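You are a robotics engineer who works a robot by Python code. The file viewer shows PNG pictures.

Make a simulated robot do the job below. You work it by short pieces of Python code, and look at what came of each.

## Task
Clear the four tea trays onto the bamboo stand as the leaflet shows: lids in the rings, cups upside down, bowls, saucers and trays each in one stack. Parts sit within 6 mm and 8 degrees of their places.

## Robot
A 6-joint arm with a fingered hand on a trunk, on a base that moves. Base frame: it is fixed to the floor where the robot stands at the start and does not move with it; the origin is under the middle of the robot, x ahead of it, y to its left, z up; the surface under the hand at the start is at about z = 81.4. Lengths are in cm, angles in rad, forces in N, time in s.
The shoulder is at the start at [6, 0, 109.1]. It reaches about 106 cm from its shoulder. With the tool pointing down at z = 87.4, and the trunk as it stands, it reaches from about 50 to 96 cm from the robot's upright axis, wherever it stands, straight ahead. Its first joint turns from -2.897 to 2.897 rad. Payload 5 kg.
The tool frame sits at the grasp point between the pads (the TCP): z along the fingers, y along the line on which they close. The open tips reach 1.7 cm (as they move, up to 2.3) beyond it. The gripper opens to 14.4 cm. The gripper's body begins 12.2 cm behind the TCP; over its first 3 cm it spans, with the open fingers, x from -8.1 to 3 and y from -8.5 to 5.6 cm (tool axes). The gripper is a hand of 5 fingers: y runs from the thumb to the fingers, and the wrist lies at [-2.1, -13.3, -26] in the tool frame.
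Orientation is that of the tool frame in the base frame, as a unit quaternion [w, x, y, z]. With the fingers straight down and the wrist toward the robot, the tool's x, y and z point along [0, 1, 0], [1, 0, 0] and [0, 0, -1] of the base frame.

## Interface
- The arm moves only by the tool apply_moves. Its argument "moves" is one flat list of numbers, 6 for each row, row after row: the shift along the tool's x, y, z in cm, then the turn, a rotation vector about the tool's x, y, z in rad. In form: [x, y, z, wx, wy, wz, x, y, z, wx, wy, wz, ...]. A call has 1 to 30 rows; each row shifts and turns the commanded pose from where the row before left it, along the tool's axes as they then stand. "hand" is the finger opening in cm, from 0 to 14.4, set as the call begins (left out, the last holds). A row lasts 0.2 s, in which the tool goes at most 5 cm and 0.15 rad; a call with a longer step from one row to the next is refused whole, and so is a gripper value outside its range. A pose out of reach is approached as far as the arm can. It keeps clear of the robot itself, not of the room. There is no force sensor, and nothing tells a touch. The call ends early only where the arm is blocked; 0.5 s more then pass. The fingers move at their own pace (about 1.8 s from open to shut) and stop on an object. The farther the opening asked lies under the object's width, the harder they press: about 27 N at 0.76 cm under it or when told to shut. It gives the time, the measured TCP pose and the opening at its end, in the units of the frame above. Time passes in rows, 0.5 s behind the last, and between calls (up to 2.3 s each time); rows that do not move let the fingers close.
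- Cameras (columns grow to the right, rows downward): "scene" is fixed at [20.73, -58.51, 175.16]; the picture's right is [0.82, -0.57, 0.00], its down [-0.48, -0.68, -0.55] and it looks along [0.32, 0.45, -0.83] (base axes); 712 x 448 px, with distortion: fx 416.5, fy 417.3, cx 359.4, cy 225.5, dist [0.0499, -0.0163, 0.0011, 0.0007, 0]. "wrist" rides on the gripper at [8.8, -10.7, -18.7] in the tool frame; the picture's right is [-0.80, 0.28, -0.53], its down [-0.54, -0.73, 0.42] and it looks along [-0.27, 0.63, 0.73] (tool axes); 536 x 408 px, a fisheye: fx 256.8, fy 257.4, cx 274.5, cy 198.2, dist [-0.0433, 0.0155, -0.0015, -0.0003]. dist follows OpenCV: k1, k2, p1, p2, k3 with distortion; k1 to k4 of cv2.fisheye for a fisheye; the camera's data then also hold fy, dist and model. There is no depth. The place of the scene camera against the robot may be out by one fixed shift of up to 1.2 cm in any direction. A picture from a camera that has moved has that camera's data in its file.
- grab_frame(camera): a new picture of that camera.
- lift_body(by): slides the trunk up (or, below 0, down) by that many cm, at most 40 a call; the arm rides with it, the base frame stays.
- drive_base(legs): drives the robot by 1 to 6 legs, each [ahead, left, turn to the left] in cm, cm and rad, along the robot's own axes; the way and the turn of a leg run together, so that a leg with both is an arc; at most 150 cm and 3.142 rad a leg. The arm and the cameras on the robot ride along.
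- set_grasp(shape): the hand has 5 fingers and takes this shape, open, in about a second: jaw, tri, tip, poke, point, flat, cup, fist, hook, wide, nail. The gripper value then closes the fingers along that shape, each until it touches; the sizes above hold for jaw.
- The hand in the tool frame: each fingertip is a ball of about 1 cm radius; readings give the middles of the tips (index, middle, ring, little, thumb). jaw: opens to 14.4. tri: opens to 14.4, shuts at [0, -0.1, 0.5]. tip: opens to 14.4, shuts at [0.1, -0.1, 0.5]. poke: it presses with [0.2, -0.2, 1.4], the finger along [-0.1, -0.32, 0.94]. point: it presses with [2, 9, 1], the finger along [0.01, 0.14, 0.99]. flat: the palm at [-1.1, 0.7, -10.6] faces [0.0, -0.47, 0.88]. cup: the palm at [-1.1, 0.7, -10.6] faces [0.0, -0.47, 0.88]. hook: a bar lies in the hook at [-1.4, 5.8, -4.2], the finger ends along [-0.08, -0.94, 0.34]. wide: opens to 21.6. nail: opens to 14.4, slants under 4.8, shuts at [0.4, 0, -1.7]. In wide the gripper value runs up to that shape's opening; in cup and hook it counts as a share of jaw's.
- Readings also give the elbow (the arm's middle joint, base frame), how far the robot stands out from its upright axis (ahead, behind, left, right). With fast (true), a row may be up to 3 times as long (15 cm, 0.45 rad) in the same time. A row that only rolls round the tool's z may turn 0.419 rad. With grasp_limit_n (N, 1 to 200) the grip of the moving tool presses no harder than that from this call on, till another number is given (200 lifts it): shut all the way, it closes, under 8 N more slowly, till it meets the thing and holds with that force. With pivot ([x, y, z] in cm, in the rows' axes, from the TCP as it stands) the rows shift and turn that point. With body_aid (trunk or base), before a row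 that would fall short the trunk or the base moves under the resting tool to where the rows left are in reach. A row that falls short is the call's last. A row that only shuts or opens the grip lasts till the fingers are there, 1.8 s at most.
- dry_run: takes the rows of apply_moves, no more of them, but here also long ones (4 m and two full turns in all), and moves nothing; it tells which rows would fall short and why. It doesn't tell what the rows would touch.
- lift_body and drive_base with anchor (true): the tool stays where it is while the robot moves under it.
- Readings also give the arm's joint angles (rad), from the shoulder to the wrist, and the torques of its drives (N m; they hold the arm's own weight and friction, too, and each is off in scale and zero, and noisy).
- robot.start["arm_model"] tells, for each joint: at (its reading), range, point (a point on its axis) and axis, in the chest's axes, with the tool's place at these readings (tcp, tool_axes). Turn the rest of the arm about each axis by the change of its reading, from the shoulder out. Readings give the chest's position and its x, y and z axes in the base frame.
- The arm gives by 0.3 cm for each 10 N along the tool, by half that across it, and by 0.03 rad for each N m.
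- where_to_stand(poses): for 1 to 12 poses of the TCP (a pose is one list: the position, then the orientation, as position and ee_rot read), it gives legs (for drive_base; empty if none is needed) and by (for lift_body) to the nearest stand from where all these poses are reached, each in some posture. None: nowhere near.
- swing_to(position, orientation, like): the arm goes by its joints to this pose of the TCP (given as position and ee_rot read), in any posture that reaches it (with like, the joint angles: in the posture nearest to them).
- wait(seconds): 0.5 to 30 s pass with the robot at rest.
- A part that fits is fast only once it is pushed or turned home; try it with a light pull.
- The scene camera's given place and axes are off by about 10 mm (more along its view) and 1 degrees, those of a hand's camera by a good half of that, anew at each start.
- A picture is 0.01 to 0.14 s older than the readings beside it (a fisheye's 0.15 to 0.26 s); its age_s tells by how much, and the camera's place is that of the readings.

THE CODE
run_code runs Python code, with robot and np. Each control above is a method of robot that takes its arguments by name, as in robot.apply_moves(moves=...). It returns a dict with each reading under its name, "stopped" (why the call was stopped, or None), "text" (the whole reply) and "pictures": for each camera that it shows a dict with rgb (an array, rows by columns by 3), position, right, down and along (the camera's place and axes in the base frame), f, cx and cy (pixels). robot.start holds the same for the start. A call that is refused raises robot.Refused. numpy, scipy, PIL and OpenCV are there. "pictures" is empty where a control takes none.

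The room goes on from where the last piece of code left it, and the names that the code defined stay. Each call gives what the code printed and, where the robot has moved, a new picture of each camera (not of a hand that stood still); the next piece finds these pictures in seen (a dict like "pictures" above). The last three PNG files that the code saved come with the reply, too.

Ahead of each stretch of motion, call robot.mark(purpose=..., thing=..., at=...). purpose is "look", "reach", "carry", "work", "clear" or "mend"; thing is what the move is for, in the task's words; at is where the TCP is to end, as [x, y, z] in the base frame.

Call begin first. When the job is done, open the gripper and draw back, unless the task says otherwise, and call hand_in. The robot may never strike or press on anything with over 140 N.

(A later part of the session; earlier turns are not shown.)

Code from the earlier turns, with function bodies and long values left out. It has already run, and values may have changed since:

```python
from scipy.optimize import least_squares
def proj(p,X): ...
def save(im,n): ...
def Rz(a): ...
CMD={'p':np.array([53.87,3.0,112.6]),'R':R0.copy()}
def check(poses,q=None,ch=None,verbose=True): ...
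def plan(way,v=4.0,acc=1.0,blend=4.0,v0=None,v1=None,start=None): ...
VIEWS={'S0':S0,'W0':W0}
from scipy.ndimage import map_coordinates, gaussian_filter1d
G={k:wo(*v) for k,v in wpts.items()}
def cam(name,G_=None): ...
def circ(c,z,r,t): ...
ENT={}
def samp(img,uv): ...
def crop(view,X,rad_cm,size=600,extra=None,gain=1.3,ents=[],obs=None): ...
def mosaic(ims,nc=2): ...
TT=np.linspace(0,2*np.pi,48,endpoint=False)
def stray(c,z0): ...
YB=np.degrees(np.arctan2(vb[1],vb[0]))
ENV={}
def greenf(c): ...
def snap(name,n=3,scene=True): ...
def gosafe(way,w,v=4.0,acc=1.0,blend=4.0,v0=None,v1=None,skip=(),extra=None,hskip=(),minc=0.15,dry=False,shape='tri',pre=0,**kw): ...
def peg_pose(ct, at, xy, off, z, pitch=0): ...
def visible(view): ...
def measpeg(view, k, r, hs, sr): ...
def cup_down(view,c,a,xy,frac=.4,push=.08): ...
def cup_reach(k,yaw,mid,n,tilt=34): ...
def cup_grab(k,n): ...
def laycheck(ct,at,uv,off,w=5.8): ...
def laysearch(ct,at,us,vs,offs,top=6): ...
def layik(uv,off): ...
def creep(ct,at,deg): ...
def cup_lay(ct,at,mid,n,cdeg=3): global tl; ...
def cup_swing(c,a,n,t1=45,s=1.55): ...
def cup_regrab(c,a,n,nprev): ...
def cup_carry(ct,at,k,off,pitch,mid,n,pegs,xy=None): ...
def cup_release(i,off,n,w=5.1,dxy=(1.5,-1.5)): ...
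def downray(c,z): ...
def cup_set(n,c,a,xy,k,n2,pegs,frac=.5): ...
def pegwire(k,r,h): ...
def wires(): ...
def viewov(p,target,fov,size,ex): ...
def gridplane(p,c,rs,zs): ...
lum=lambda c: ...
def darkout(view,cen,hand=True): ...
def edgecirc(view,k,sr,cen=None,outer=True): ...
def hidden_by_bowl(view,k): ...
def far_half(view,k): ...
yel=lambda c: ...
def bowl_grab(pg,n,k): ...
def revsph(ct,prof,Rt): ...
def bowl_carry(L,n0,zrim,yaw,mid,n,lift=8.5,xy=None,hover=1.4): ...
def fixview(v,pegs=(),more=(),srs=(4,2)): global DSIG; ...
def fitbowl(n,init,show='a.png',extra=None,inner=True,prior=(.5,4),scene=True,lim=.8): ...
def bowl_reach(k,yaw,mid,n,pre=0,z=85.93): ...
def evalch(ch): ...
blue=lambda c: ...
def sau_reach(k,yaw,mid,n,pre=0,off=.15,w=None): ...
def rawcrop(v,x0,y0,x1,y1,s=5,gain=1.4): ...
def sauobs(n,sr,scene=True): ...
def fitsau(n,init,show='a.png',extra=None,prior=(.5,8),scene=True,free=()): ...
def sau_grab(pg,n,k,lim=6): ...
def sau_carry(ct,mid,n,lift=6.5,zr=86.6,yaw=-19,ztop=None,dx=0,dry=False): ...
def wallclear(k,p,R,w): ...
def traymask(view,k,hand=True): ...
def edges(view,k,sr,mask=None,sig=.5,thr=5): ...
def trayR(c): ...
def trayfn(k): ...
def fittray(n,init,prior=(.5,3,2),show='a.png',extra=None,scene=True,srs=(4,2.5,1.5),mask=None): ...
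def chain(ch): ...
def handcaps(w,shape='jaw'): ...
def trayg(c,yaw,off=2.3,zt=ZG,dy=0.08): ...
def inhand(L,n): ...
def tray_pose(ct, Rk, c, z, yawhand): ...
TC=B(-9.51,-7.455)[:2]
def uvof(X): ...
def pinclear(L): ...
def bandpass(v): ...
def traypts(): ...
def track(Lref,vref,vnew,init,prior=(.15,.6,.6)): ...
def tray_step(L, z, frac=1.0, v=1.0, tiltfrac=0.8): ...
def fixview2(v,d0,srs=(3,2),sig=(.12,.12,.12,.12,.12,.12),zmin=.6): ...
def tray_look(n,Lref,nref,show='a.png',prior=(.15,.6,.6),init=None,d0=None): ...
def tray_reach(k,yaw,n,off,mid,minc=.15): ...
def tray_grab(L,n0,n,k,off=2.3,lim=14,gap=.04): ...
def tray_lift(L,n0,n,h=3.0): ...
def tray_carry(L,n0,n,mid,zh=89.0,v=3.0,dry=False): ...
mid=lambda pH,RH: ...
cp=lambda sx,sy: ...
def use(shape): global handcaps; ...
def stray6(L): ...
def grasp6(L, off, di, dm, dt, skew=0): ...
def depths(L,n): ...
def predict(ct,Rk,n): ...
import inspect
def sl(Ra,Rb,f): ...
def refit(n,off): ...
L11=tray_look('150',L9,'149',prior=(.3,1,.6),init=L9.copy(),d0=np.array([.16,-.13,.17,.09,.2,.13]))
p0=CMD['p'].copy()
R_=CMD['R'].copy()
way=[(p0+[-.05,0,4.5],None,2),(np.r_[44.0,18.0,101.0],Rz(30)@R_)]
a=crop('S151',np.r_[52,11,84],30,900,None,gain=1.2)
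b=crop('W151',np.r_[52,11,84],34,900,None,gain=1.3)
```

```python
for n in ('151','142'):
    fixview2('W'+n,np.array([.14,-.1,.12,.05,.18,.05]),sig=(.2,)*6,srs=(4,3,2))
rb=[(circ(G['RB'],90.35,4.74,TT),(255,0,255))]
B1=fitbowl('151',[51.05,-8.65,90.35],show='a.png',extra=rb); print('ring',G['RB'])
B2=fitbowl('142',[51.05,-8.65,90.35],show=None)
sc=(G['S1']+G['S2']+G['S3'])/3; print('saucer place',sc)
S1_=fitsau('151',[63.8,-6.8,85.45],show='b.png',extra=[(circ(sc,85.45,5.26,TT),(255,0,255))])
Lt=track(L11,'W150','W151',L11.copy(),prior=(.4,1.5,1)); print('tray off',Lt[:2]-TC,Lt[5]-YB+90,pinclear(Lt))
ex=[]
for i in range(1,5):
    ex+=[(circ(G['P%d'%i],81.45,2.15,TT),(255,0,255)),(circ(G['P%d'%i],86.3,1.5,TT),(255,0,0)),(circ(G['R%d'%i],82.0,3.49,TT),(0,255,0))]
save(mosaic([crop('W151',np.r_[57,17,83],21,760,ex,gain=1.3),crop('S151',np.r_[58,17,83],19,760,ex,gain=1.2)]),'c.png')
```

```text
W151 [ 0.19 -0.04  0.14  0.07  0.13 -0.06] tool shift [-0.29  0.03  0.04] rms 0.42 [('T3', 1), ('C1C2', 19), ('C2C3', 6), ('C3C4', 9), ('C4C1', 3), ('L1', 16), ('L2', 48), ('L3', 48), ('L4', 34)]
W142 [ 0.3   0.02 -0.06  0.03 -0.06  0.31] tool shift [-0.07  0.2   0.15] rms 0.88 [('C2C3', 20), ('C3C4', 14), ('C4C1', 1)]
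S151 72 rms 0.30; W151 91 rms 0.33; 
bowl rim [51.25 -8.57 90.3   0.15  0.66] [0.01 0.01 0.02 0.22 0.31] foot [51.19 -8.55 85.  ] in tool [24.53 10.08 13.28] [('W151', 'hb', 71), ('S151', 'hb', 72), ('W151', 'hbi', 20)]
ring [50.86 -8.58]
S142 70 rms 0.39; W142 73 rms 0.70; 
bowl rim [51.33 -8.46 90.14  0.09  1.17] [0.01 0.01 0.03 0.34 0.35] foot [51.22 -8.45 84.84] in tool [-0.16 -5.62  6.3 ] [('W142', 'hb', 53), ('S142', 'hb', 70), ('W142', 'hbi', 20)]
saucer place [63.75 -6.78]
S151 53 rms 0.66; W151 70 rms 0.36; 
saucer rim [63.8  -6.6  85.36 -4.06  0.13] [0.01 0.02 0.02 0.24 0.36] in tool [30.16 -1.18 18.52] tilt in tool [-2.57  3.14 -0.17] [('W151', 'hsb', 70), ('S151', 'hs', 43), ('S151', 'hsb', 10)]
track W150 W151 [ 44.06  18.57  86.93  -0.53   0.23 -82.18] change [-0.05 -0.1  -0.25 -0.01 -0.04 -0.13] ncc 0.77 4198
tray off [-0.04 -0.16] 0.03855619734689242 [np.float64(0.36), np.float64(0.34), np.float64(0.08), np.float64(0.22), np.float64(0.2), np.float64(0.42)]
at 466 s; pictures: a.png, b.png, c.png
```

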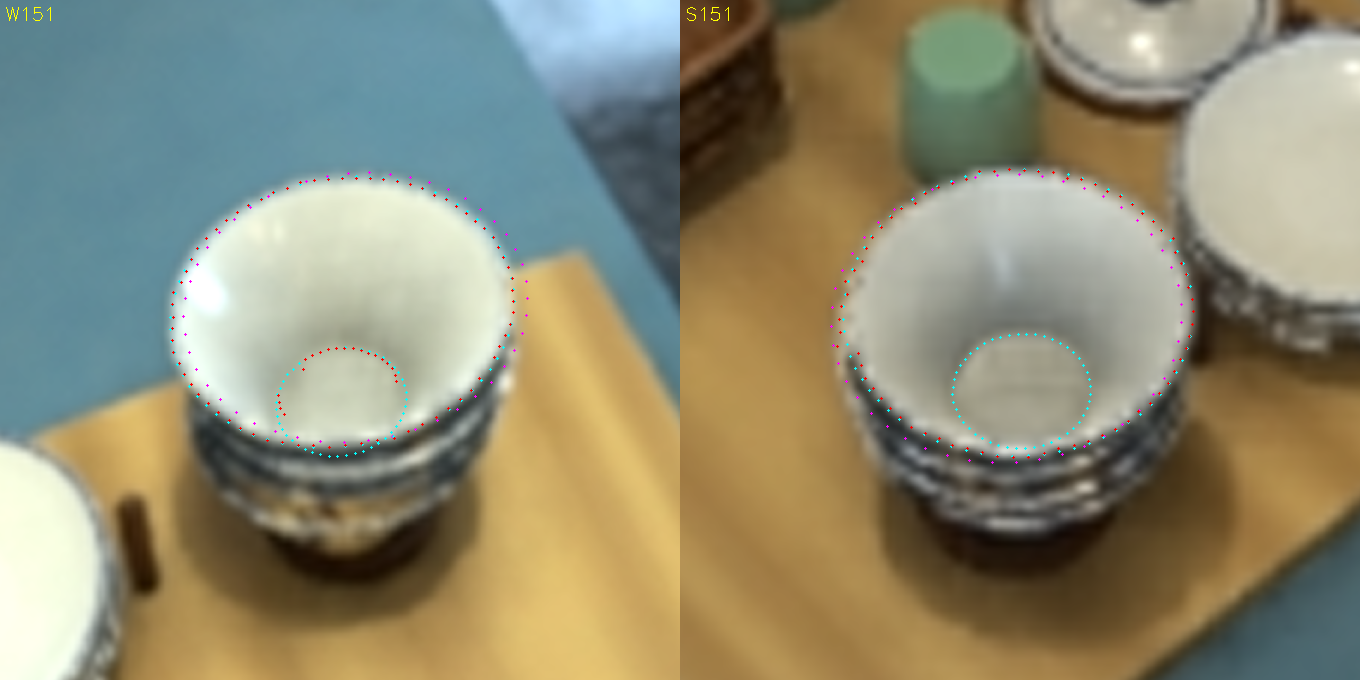

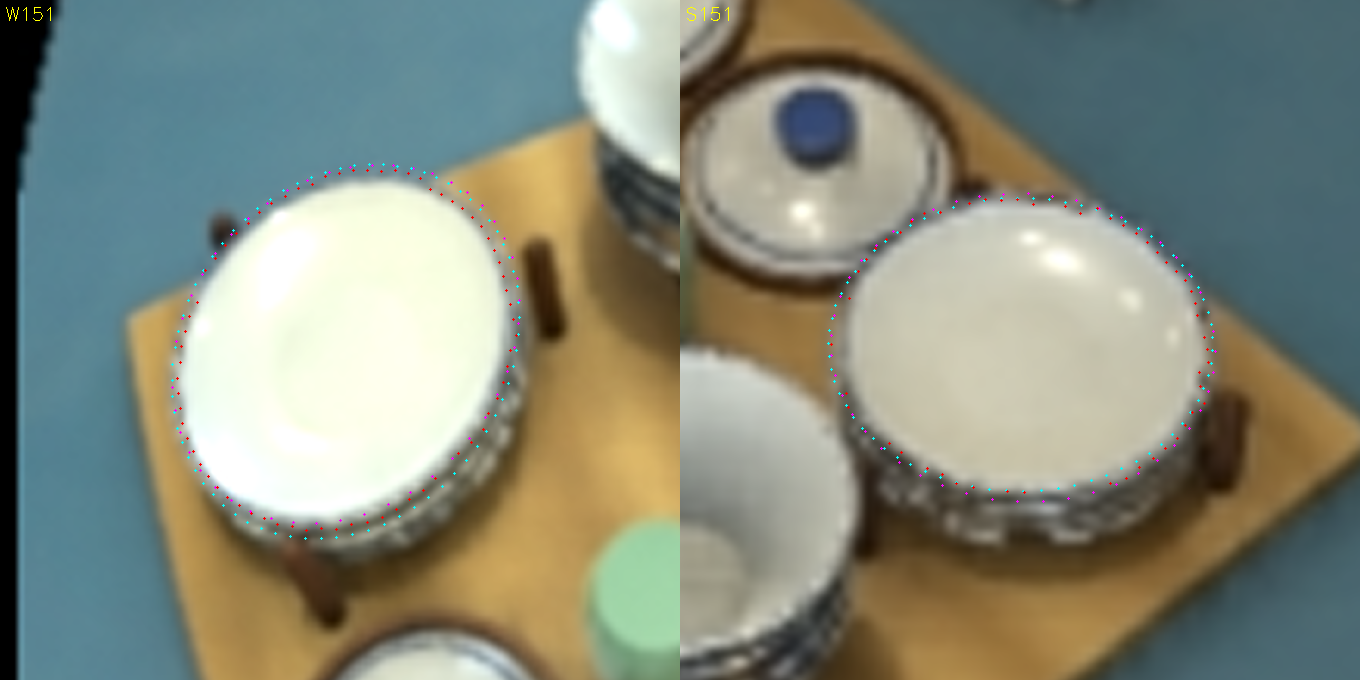

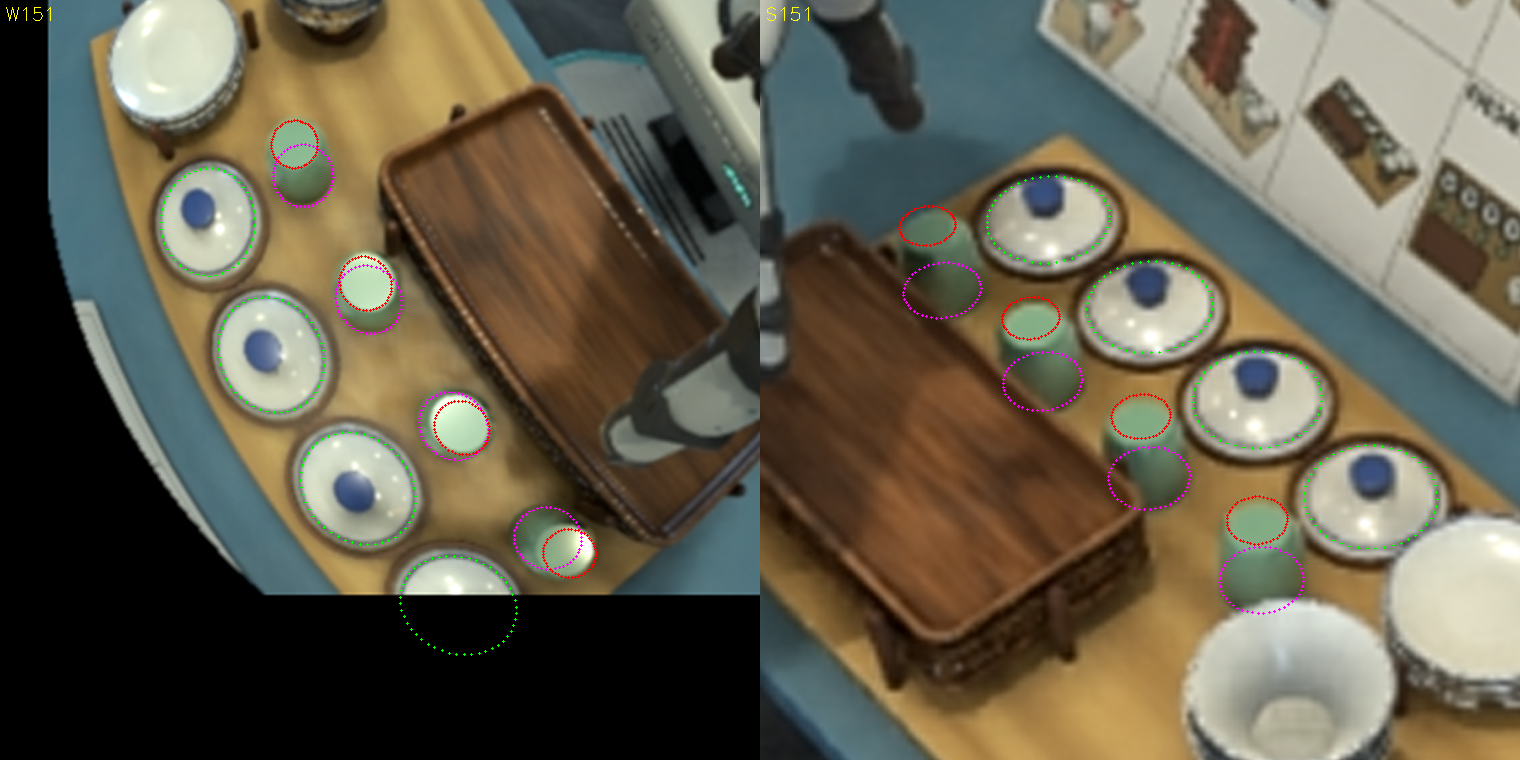

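```python
import io,contextlib
def q(f,*a,**k):
    with contextlib.redirect_stdout(io.StringIO()): return f(*a,**k)
for n in ['79','80','90','95','108','110','124','128','137','141','148','150','151']:
    if 'W'+n in VIEWS and 'S'+n in VIEWS:
        try: print(n,q(fitbowl,n,[51.1,-8.6,90.3],show=None,prior=(.4,2)))
        except Exception as e: print(n,'x',e)
zs=[90.3-1.27*i for i in range(4)]
ex=[(circ(G['RB'],z,4.74,np.linspace(0,6.283,60)),(255,0,255)) for z in zs]+[(circ(G['RB'],81.45,G['rB'][0],TT),(0,255,0))]
save(mosaic([crop(v,np.r_[51,-8.6,86.5],9,600,ex,gain=1.3) for v in ['W141','W151','W142','S151']]),'a.png')
```

```text
79 [51.18 -8.73 90.32  0.06  0.19]
80 [51.17 -8.71 90.32  0.13  0.48]
90 [51.17 -8.73 90.32  0.16  0.47]
95 [51.18 -8.74 90.34  0.1   0.55]
108 [51.19 -8.68 90.28  0.1   0.39]
110 [51.2  -8.64 90.24 -0.68  1.21]
124 [51.25 -8.57 90.3   0.    0.22]
128 [51.23 -8.61 90.37 -0.08  0.85]
137 [51.26 -8.57 90.29  0.12  0.32]
141 [51.22 -8.57 90.3   0.24  0.42]
148 [51.27 -8.56 90.28  0.18  0.36]
150 [51.29 -8.55 90.26 -0.14  0.9 ]
151 [51.25 -8.56 90.3   0.13  0.68]
at 466 s; pictures: a.png
```

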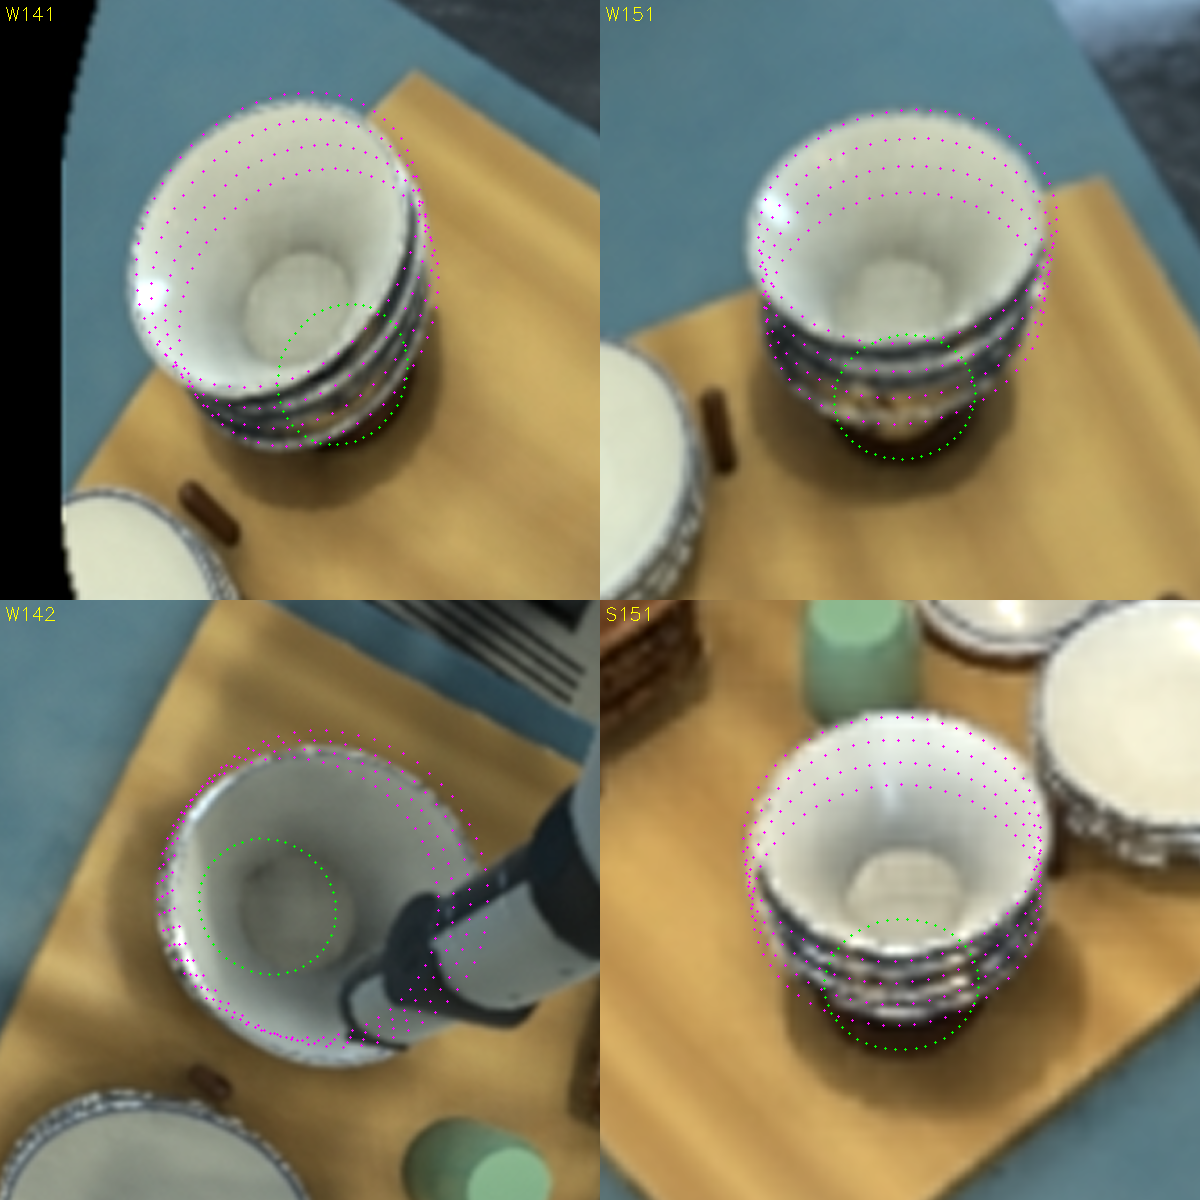

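```python
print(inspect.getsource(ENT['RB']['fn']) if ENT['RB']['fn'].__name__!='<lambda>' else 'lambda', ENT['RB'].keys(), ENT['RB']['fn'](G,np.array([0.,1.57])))
def ringfit(v,c0,z,r,show=False):
    p=cam(v); img=VIEWS[v]['f32']; d=p['position'][:2]-c0; a0=np.arctan2(d[1],d[0])
    pts=[];nn=[];ts=[]
    for t in a0+np.linspace(-1.25,1.25,31):
        X=np.array([[c0[0]+rr*np.cos(t),c0[1]+rr*np.sin(t),z] for rr in (r,r+.1)]); uv=proj(p,X)
        X2=np.array([[c0[0]+r*np.cos(t+e),c0[1]+r*np.sin(t+e),z] for e in (-.02,.02)]); u2=proj(p,X2); tg=u2[1]-u2[0]; n=np.array([tg[1],-tg[0]]); n/=np.linalg.norm(n); n*=np.sign(n@(uv[1]-uv[0]))
        s=np.arange(-6,6.01,.125); c=samp(img,uv[0]+s[:,None]*n); I=np.log(c[:,:2].mean(1)+8); g=gaussian_filter1d(c[:,:2].mean(1),5,order=1)*8
        m=np.abs(s)<=2.5; j=np.where(m)[0][np.argmax(g[m])]
        if abs(s[j])<2.3 and g[j]>4 and c[s<s[j]-1.5][-8:].mean()<45: pts.append(uv[0]+s[j]*n); nn.append(n); ts.append(t)
    pts,nn,ts=map(np.array,(pts,nn,ts))
    f=lambda x: np.r_[((proj(p,circ(x[:2],z,x[2],ts))-pts)*nn).sum(1)/.3,(x[2]-r)/.05]
    s=least_squares(f,np.r_[c0,r],loss='soft_l1'); return s.x,len(ts),np.round(np.degrees(ts[[0,-1]]-a0)),np.round(np.degrees(a0))
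for v in ['W151','S151','W150','W148','W141','W137','W128','S142']:
    try: print(v,np.round(cam(v)['position'],0),ringfit(v,G['RB'],81.5,2.78))
    except Exception as e: print(v,'x',e)
for n in ['151','150','148','141','137']:
    print(n,'wrist only',q(fitbowl,n,[51.1,-8.6,90.3],show=None,prior=(.3,1),scene=False))
```

```text
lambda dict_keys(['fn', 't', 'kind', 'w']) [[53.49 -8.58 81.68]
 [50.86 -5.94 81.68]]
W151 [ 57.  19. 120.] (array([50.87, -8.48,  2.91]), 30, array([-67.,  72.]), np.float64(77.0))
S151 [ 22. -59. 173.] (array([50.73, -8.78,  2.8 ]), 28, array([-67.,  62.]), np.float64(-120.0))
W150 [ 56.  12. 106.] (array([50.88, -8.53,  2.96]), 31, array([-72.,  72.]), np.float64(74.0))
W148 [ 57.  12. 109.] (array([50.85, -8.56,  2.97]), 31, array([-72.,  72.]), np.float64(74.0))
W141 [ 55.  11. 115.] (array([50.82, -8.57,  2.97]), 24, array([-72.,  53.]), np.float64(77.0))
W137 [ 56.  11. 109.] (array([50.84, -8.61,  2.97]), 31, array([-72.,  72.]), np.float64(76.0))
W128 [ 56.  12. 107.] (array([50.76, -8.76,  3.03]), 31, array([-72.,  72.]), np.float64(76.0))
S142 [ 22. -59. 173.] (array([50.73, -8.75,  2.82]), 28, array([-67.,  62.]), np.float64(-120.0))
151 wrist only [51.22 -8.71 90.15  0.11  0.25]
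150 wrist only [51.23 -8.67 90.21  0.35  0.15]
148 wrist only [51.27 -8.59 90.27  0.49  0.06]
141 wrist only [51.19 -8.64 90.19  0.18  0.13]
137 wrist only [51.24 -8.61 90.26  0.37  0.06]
at 466 s; pictures: none, as the robot has not moved
```

```python
a=robot.start['pictures']['scene']['rgb']; b=np.clip(VIEWS['S151']['f32'],0,255).astype(np.uint8)
import cv2
box=(200,0,460,290)
ims=[cv2.resize(x[box[1]:box[3],box[0]:box[2]],None,fx=2.6,fy=2.6,interpolation=cv2.INTER_CUBIC) for x in (a,b)]
save(np.concatenate(ims,1),'a.png')
g=lambda x:np.float32(x[30:130,320:410].mean(2))
print('leaflet shift px',cv2.phaseCorrelate(g(a),g(b))[0])
```

```text
leaflet shift px (-0.10314825438054953, 0.15498794244368952)
at 466 s; pictures: a.png
```

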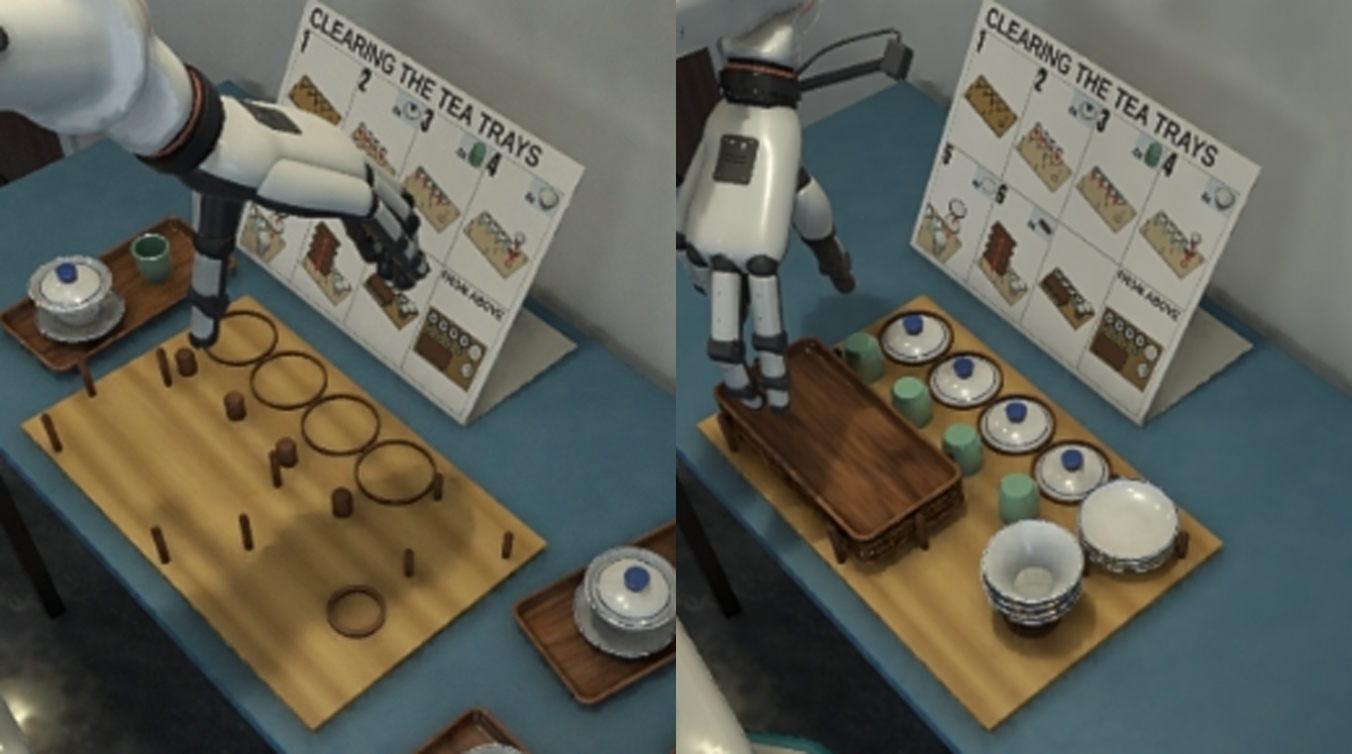

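Request:
hand_in()

```text
Handed in.
```

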